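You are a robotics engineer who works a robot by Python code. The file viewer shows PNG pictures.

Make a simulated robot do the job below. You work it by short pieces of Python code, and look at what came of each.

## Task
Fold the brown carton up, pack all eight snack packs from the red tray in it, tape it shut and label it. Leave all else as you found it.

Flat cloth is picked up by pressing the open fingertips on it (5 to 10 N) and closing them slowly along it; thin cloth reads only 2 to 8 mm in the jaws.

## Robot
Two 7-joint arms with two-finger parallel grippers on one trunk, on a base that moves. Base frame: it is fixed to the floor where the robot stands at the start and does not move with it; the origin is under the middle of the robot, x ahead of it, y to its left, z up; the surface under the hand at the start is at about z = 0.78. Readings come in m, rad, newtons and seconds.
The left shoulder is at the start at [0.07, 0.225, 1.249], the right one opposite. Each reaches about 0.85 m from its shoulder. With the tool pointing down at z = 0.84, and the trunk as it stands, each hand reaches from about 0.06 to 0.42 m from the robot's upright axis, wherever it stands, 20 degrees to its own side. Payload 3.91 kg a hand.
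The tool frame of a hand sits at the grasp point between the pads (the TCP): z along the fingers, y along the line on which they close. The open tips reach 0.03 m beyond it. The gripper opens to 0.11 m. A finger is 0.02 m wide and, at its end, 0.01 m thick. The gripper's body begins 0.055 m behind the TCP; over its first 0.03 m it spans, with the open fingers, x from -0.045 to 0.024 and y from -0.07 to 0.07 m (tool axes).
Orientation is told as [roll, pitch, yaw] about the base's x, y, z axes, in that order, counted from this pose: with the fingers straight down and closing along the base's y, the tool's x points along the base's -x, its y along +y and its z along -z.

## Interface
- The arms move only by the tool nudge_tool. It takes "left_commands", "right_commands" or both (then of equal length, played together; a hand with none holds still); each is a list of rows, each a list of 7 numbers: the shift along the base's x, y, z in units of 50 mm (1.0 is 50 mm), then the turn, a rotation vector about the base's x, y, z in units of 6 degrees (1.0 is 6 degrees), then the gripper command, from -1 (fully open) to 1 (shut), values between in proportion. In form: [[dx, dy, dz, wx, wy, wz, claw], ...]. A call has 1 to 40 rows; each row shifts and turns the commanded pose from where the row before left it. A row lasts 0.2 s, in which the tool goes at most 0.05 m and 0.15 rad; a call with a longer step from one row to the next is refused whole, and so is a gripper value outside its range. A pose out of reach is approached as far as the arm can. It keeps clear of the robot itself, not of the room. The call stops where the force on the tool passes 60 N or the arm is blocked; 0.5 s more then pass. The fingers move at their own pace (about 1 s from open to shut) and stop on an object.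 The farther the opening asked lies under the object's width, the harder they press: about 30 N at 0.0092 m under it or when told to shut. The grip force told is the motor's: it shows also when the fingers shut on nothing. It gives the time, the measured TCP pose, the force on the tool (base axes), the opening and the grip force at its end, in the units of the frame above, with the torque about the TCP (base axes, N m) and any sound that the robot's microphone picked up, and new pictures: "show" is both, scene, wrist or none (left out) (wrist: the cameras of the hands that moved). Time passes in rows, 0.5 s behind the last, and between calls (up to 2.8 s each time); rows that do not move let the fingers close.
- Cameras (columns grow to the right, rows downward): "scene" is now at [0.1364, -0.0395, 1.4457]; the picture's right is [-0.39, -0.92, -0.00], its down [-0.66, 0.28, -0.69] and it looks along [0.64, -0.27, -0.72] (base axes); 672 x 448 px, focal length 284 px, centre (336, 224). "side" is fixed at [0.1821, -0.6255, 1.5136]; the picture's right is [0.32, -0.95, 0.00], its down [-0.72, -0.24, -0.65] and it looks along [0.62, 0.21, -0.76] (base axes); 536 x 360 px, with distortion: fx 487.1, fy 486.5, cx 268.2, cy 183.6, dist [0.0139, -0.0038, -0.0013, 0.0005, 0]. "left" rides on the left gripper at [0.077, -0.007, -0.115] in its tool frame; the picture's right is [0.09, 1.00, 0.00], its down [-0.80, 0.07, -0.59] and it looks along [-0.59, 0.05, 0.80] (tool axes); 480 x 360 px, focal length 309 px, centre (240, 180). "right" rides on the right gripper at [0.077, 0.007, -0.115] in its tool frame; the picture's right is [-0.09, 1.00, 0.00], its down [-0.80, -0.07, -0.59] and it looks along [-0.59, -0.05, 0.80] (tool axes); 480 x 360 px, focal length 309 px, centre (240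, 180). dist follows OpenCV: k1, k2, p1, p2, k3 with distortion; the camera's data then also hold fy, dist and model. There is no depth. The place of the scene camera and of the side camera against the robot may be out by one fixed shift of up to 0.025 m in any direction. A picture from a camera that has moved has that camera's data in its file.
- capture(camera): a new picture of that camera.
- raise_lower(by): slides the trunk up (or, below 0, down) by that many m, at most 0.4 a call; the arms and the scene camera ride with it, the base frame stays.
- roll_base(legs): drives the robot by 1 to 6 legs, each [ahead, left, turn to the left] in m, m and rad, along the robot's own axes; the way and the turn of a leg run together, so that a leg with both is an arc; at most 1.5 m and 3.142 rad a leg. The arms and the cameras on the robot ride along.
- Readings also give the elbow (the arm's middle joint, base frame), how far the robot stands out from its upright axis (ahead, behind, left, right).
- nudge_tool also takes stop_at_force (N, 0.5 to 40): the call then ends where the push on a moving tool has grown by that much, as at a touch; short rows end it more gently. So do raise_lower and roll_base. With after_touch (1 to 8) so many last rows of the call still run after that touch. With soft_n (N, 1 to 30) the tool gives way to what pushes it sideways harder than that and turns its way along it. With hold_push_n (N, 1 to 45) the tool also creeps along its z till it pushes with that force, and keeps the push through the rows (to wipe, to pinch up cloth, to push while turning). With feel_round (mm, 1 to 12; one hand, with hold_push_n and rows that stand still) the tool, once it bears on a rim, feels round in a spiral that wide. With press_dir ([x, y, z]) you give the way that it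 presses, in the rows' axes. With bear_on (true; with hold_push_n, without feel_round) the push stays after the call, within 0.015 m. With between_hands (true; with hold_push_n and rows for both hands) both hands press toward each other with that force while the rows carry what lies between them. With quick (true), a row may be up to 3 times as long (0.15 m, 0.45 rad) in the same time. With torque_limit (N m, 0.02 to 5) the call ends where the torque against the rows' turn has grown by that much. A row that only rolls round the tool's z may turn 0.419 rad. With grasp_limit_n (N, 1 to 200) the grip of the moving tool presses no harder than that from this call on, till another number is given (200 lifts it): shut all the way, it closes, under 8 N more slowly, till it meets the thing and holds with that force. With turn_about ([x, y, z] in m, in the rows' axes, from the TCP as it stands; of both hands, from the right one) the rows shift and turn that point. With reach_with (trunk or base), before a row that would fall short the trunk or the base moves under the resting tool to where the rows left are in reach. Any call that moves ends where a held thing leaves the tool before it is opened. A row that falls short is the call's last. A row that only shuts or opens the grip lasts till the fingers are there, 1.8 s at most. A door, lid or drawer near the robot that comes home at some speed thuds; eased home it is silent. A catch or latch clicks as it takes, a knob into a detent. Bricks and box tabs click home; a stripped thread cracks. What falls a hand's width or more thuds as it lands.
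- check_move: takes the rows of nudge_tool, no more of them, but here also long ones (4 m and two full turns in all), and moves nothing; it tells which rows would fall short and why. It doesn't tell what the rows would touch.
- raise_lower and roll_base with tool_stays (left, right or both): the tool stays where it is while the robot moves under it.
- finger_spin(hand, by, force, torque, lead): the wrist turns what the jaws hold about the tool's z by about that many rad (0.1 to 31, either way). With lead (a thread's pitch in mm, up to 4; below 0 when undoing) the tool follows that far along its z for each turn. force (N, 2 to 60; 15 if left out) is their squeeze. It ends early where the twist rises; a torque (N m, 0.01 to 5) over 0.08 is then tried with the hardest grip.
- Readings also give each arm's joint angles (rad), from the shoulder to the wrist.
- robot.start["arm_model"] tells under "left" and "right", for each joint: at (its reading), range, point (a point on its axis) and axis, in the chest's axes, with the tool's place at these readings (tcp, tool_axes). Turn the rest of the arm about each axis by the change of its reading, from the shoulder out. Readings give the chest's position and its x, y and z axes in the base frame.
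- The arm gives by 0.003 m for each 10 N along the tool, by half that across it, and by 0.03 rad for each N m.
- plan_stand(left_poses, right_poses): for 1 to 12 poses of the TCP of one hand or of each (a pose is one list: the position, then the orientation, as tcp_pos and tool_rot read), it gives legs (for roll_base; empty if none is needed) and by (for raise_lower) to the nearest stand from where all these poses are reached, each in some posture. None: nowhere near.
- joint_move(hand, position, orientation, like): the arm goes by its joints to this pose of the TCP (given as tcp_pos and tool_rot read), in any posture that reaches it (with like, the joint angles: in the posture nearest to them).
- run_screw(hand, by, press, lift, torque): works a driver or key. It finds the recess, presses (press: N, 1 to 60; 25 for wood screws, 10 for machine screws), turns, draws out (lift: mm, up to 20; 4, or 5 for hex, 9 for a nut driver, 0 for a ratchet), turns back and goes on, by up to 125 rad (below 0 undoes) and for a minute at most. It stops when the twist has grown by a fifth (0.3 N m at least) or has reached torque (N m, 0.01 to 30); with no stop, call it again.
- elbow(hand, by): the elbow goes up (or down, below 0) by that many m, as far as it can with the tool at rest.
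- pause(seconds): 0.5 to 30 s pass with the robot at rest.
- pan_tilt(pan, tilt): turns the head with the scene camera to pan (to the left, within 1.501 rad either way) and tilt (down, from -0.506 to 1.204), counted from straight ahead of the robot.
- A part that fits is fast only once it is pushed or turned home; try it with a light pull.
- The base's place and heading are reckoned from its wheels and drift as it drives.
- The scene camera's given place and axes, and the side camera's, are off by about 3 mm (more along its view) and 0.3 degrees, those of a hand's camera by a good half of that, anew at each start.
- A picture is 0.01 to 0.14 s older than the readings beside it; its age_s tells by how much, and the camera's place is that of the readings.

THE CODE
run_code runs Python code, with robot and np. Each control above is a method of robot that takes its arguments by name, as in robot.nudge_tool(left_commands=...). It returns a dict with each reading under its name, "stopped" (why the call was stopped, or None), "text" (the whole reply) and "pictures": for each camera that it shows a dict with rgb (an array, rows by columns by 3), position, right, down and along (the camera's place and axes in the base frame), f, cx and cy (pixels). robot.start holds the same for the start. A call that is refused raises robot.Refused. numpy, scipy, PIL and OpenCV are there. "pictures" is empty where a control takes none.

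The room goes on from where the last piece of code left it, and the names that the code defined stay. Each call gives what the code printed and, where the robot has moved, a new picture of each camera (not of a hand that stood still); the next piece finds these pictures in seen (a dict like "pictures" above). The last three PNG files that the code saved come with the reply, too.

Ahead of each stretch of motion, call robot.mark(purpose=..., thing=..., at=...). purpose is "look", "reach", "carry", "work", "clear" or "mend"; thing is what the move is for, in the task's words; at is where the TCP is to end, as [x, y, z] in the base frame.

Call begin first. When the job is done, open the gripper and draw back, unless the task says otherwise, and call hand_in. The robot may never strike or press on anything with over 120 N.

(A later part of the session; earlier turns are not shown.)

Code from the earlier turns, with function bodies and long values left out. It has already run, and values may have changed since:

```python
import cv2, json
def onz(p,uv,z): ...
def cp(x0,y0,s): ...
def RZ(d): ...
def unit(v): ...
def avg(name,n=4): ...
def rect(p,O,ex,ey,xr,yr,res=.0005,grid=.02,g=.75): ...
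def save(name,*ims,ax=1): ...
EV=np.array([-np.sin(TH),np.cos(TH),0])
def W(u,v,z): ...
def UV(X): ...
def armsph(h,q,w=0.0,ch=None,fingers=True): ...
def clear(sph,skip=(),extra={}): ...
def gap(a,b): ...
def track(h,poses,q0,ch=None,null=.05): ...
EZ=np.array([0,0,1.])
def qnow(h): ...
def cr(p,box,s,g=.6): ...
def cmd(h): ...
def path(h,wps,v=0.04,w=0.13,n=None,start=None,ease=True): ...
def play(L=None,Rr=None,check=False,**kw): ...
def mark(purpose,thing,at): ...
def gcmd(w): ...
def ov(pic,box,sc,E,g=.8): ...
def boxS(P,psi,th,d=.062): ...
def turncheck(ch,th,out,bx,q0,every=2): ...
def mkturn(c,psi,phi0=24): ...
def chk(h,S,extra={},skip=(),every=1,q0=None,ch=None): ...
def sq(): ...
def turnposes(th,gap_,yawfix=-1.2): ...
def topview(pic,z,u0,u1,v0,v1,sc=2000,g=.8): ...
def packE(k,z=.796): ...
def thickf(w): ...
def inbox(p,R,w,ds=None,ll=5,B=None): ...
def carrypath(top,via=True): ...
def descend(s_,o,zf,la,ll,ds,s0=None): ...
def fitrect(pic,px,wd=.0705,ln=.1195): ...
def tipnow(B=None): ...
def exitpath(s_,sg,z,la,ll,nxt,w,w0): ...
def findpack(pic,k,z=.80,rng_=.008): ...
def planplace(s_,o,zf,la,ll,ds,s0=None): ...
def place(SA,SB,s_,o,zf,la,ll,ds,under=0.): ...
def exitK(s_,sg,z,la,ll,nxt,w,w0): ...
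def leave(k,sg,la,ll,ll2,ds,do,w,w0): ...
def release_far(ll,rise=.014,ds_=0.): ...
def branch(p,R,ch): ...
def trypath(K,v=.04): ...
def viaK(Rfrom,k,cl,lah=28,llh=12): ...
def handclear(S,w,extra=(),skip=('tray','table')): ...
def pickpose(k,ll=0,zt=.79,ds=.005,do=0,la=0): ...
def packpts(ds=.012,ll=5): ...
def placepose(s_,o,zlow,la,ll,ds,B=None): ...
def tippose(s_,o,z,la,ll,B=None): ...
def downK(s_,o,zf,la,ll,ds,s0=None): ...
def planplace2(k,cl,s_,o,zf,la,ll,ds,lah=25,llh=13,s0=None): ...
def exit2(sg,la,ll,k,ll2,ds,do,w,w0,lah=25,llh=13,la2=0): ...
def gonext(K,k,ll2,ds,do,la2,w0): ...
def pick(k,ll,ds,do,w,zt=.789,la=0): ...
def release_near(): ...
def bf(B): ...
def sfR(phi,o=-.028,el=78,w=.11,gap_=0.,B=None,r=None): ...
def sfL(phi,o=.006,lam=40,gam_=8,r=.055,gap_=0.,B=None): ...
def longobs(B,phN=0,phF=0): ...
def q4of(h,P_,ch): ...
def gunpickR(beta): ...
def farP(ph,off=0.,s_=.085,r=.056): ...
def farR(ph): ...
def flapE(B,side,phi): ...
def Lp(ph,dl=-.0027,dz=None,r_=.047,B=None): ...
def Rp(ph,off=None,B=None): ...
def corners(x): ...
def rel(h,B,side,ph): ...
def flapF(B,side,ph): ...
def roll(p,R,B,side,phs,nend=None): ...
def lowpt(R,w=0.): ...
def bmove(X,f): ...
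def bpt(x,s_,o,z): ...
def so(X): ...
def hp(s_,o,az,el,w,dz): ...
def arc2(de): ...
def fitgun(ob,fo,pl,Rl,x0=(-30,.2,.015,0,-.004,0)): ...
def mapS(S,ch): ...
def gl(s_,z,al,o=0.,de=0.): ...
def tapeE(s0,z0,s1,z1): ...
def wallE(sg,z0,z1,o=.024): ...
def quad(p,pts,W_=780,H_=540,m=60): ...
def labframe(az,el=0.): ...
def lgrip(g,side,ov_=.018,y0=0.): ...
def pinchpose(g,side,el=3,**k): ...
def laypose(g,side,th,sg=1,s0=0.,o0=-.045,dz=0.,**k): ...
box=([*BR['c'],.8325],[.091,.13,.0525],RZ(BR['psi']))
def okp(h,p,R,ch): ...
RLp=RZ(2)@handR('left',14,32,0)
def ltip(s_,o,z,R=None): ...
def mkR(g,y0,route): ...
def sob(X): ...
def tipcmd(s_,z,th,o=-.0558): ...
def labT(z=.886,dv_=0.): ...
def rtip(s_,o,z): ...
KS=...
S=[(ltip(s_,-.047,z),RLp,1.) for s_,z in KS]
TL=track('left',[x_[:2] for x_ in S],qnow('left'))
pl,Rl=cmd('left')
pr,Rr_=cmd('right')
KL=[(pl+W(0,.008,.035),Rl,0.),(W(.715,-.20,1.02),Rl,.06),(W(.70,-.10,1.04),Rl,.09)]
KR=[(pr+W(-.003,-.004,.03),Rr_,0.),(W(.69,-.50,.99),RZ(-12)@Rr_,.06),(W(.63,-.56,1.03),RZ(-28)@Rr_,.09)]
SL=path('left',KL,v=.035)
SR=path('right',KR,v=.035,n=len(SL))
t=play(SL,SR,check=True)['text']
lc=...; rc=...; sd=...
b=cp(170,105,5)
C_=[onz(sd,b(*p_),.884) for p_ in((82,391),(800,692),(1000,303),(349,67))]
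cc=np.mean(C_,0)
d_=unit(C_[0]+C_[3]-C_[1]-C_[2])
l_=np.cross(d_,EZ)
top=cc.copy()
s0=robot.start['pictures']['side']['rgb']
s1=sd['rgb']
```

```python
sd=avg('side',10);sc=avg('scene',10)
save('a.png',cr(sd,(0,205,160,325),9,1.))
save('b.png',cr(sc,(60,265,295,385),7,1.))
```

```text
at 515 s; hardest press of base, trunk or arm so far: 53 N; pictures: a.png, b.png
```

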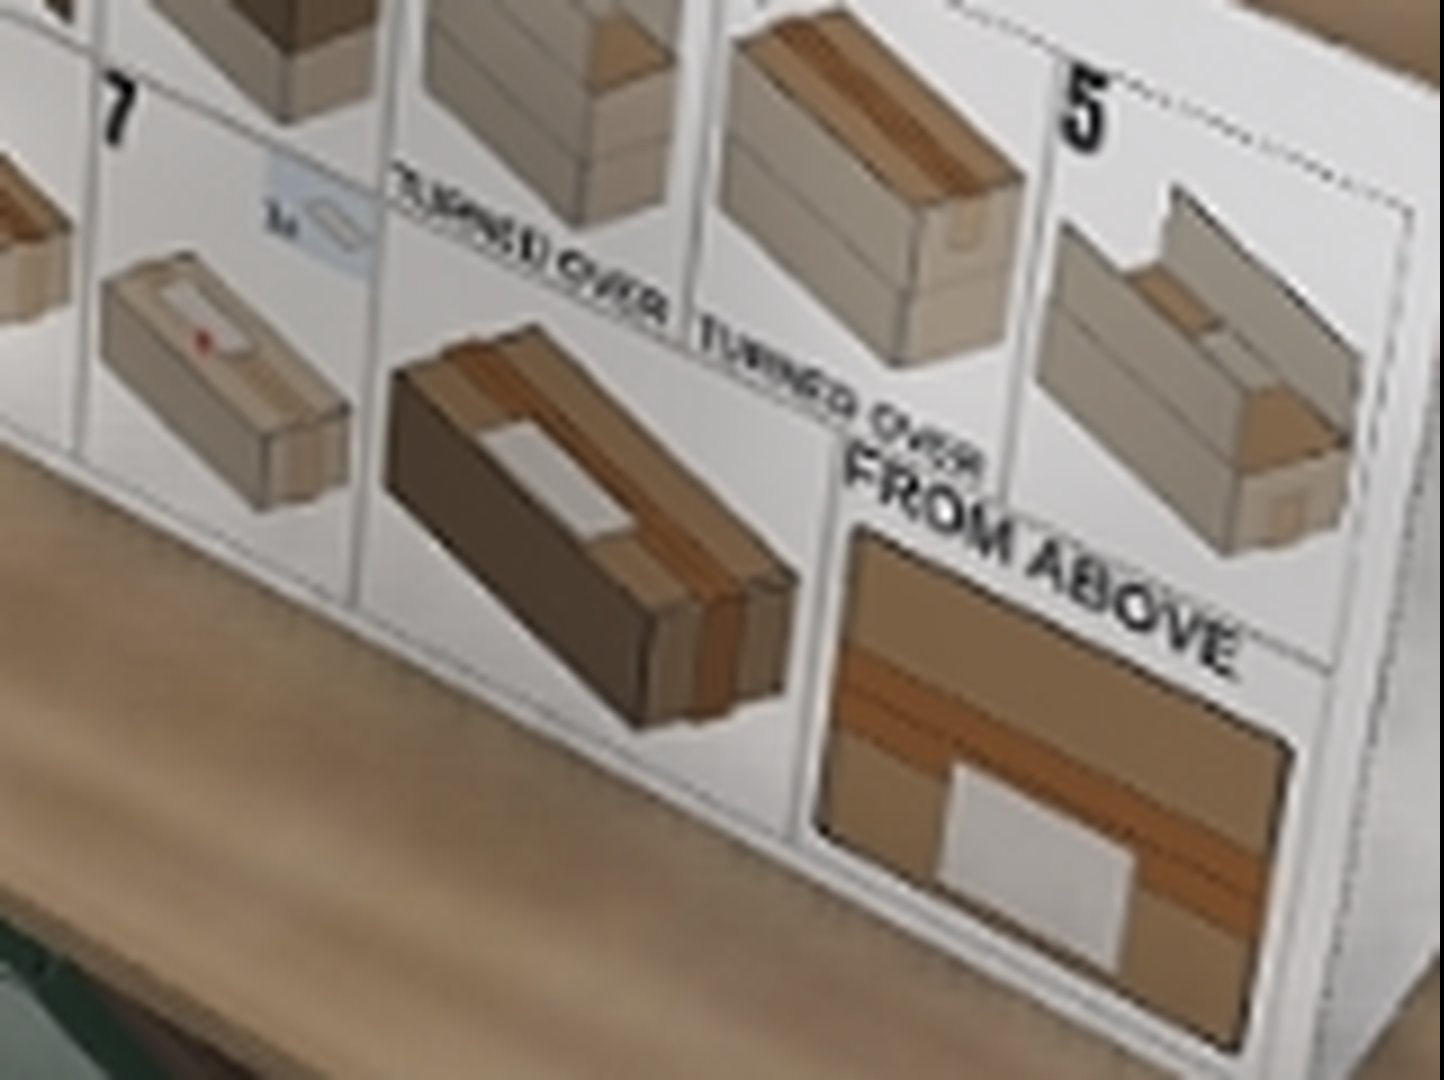

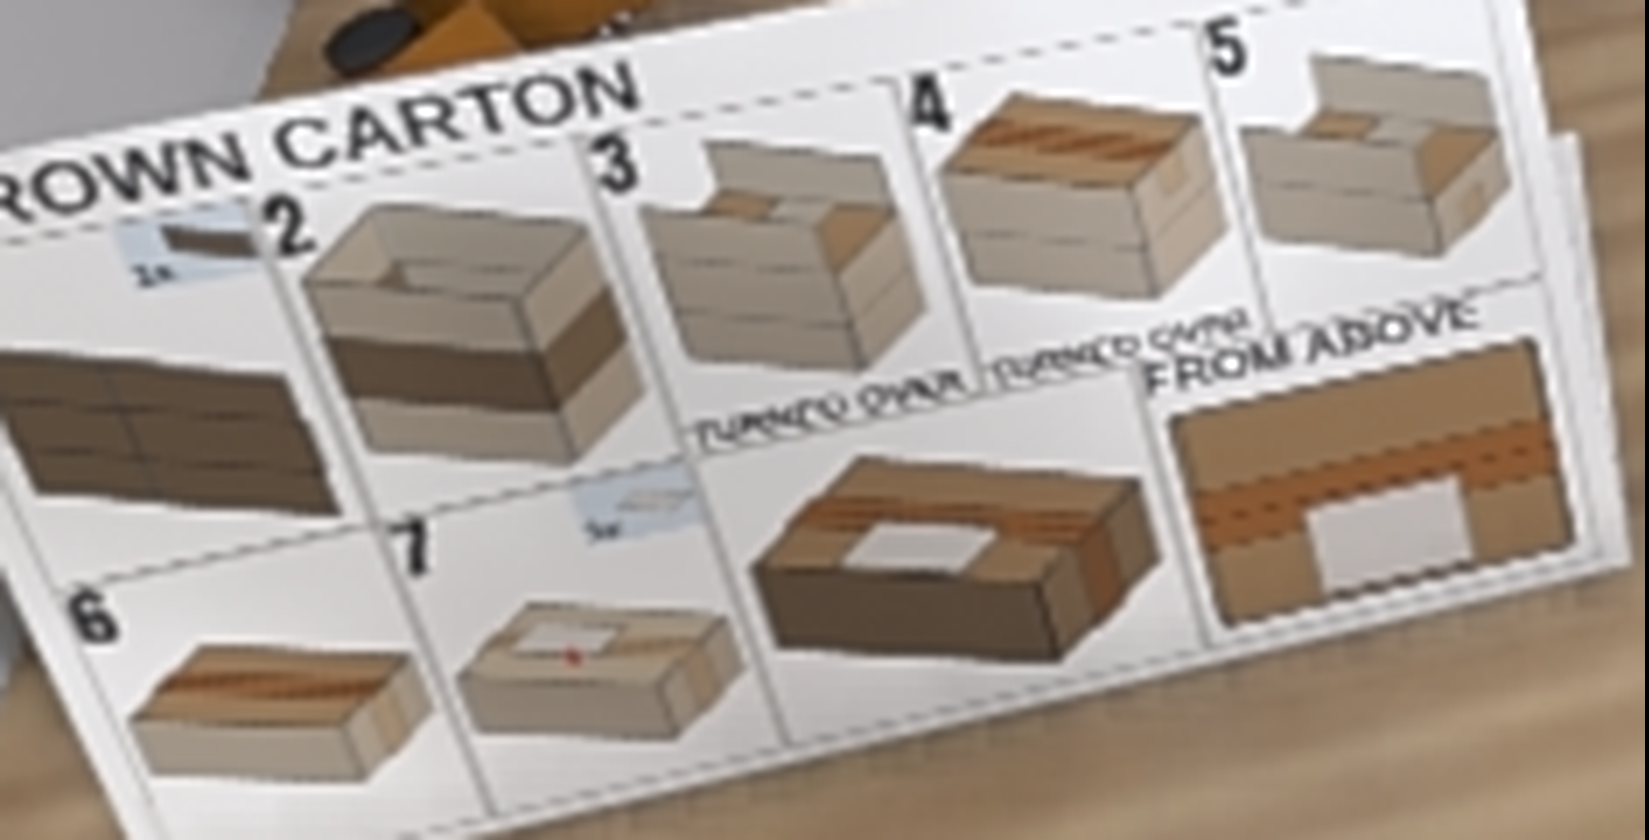

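Request:
hand_in()

```text
Handed in.
```

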